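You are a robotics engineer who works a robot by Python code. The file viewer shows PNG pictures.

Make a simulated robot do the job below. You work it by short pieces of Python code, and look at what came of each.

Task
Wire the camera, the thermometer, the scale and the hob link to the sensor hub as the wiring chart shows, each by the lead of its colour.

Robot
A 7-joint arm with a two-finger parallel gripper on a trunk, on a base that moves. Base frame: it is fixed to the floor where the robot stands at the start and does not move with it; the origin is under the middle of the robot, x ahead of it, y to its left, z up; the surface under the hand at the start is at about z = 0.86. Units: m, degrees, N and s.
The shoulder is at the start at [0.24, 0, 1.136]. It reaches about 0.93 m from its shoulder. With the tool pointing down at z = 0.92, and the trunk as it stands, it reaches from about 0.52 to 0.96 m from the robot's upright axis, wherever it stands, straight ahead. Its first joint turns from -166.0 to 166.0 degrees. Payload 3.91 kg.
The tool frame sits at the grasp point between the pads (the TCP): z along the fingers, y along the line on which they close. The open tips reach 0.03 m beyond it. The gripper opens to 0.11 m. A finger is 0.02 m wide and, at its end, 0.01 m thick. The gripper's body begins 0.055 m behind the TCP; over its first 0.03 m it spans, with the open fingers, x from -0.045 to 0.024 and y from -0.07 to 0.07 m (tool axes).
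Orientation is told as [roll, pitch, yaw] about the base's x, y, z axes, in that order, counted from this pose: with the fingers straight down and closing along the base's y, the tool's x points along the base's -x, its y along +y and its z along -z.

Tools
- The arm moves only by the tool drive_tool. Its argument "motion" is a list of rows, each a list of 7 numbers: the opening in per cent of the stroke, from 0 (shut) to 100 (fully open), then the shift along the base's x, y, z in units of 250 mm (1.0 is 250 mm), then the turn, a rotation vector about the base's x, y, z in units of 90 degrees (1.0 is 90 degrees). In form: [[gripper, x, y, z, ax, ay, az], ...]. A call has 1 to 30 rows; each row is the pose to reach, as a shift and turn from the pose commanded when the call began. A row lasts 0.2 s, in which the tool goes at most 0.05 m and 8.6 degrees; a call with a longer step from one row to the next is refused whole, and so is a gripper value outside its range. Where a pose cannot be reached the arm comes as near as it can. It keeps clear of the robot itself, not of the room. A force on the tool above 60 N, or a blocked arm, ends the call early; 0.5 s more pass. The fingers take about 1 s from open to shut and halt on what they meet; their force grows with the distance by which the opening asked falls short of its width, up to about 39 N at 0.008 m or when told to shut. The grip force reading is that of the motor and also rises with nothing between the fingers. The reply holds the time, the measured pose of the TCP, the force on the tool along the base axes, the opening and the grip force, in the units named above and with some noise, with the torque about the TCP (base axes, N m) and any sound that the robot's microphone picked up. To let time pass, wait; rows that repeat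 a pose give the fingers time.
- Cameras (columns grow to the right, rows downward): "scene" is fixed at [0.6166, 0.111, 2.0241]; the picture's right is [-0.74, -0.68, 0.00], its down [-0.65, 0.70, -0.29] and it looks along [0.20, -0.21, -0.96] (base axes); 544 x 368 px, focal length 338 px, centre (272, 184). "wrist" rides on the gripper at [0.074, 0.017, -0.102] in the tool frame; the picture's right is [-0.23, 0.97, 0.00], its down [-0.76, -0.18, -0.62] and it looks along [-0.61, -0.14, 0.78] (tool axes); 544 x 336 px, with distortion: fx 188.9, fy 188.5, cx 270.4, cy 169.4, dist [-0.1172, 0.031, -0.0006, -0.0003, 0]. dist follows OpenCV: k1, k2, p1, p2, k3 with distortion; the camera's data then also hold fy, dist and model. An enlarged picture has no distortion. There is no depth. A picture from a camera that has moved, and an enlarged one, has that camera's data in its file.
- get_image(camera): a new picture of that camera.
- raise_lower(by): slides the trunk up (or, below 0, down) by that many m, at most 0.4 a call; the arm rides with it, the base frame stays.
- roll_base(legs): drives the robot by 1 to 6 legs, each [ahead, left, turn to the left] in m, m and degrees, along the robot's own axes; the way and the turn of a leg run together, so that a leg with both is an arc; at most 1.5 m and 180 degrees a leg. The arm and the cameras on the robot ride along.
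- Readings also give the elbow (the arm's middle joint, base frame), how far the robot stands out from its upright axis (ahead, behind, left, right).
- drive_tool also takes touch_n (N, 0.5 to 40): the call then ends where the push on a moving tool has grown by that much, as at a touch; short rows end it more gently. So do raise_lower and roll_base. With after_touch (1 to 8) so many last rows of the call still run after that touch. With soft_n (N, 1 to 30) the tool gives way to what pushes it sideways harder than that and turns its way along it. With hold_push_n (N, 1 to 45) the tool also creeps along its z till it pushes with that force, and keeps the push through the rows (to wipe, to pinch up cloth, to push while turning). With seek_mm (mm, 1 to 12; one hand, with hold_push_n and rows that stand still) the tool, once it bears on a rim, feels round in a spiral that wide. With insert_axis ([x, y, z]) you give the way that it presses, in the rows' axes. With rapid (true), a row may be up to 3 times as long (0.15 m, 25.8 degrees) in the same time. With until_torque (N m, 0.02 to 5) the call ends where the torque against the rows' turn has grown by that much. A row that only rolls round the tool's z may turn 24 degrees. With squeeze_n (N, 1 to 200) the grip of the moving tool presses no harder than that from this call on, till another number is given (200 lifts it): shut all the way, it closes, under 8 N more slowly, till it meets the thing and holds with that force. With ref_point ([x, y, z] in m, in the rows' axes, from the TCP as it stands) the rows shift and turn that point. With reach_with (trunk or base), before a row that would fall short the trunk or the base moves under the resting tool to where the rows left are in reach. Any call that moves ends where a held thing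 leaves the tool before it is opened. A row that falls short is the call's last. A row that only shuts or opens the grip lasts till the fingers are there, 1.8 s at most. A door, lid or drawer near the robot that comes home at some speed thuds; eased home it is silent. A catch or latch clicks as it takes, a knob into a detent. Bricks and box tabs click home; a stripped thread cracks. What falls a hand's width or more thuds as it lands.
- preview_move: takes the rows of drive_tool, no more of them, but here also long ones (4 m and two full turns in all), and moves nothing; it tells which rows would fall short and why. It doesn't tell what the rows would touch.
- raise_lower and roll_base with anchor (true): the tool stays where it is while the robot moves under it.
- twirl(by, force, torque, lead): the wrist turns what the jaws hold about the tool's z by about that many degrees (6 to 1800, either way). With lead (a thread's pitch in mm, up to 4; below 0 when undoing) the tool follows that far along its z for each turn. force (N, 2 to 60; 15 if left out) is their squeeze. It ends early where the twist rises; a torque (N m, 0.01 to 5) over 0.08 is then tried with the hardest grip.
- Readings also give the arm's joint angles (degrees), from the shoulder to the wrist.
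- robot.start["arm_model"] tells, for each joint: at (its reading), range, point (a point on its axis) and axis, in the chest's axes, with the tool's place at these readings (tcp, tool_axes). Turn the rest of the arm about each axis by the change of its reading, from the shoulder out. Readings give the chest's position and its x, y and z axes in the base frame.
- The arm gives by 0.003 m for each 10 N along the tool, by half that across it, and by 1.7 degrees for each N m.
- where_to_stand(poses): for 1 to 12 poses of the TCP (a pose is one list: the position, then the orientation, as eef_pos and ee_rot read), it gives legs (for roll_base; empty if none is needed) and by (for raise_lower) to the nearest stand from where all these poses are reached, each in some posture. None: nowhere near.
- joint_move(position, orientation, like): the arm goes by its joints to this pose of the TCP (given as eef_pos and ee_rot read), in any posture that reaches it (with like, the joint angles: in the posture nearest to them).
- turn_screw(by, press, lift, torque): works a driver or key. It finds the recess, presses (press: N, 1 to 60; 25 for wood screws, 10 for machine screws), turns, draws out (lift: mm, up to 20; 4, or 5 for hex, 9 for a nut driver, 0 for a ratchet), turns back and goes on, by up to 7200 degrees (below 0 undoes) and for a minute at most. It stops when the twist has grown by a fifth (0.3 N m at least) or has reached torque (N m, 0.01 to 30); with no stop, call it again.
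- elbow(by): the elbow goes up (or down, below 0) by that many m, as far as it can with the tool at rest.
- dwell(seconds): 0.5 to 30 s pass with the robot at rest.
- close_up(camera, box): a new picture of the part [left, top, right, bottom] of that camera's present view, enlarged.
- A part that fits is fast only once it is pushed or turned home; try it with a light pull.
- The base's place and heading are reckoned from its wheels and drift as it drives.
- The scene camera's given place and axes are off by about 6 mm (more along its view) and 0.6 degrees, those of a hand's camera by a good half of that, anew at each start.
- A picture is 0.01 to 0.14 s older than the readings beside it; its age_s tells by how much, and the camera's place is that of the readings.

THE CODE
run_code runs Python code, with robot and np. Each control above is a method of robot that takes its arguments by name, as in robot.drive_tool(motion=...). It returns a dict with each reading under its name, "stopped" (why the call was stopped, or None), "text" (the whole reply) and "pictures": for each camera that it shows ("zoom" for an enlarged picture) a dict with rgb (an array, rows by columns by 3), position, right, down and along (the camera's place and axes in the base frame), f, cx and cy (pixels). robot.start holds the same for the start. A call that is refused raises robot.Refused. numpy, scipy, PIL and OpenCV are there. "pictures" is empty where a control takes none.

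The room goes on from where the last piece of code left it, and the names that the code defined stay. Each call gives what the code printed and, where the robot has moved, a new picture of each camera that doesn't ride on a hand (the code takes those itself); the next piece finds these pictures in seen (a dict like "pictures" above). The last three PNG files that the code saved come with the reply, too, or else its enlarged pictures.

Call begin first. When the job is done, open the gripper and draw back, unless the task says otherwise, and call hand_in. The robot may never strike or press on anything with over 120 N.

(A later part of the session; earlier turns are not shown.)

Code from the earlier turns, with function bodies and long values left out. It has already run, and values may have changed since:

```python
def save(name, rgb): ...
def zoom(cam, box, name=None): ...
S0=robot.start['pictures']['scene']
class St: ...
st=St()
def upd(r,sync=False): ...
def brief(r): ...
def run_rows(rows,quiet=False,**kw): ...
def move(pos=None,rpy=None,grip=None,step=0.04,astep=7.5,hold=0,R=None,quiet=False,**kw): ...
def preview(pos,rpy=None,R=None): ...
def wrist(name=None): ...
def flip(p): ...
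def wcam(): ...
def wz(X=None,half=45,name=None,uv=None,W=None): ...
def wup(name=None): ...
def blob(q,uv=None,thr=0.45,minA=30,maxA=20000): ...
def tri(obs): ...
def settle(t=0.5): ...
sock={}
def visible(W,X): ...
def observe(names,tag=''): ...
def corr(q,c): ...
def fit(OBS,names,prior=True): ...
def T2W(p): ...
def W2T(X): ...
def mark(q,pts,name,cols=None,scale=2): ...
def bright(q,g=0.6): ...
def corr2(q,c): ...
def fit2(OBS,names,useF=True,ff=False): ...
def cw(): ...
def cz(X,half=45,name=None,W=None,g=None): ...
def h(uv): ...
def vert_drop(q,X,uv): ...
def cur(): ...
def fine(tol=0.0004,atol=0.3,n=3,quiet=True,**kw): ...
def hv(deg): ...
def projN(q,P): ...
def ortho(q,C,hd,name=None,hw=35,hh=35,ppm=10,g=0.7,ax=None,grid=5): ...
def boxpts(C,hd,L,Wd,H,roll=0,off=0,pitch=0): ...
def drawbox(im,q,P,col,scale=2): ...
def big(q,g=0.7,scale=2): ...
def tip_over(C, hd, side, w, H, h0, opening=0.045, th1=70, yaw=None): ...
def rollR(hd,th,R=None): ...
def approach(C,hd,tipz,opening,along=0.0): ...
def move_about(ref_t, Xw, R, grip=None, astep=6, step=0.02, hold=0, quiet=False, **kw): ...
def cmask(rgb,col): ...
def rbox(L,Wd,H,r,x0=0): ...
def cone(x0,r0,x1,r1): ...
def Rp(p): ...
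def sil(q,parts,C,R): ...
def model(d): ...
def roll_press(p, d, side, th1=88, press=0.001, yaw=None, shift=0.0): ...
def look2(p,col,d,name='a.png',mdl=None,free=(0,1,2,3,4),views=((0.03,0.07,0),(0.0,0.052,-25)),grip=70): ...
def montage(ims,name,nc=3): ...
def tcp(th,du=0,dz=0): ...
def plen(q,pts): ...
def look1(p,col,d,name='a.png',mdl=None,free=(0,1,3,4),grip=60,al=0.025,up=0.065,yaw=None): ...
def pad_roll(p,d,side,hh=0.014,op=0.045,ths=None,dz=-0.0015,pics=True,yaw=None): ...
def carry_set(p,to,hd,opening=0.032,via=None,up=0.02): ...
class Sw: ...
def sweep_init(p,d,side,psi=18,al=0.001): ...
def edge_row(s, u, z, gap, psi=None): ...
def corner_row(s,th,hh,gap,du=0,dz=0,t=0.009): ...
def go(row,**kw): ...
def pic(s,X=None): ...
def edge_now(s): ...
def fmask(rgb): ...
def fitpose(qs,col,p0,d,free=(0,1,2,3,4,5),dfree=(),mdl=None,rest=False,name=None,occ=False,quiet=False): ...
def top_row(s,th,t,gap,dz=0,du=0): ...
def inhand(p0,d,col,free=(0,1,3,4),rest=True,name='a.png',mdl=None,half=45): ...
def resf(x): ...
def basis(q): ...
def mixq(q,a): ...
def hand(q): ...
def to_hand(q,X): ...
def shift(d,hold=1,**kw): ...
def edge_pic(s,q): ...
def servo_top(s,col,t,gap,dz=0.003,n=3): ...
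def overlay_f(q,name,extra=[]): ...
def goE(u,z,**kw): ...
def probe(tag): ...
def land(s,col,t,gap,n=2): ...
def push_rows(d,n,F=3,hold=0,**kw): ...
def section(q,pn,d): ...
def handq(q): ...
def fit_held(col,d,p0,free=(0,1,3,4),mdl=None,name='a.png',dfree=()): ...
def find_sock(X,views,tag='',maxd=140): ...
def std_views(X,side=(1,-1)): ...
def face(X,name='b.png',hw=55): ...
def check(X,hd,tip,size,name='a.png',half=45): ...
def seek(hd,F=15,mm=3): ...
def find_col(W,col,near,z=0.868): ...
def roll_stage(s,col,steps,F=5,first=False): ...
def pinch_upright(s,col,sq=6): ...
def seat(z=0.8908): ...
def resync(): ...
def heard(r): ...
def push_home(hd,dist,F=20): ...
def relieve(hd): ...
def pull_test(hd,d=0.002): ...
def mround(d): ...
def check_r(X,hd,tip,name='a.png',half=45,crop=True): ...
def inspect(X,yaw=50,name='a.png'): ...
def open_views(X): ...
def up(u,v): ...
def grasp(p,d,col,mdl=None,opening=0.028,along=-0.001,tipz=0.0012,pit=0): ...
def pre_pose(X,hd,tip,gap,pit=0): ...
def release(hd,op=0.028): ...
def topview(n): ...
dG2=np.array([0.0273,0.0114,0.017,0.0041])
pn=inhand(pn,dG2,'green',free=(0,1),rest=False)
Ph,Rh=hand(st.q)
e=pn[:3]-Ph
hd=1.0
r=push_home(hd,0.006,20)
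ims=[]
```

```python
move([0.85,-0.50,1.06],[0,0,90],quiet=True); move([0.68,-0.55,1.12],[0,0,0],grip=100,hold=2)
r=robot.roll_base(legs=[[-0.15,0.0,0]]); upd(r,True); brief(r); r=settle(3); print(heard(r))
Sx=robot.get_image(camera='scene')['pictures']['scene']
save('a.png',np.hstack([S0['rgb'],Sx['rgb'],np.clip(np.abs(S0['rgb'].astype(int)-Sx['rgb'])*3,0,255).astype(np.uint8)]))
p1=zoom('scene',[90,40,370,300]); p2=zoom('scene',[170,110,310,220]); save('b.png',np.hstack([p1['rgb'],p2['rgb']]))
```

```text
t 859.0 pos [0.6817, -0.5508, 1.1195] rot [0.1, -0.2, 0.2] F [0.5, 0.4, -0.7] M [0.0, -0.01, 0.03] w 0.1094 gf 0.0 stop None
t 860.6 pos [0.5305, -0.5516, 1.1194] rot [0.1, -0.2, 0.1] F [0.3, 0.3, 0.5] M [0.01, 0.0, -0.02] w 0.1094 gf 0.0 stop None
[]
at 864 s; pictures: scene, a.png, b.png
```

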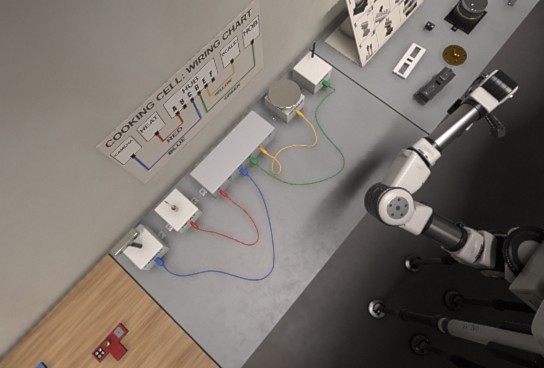

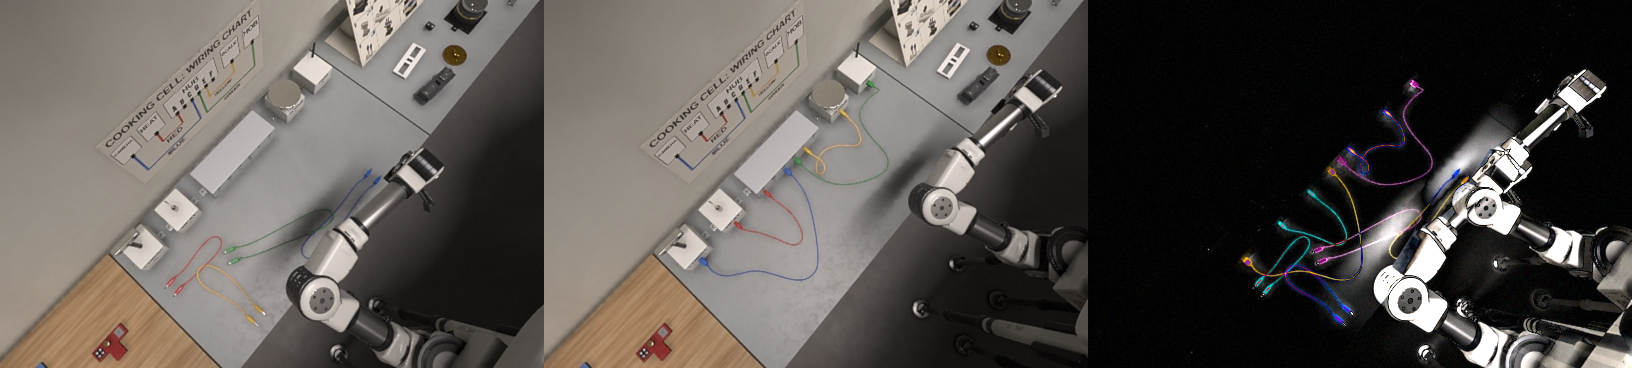

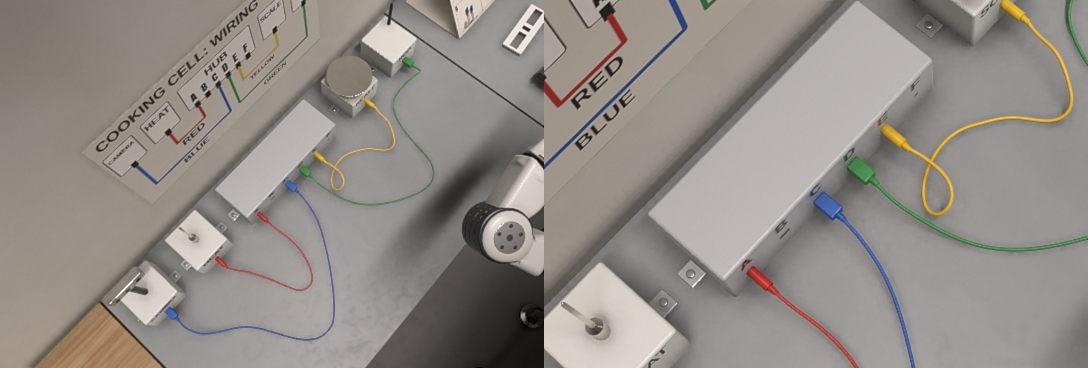

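Request:
hand_in()

```text
Handed in.
```

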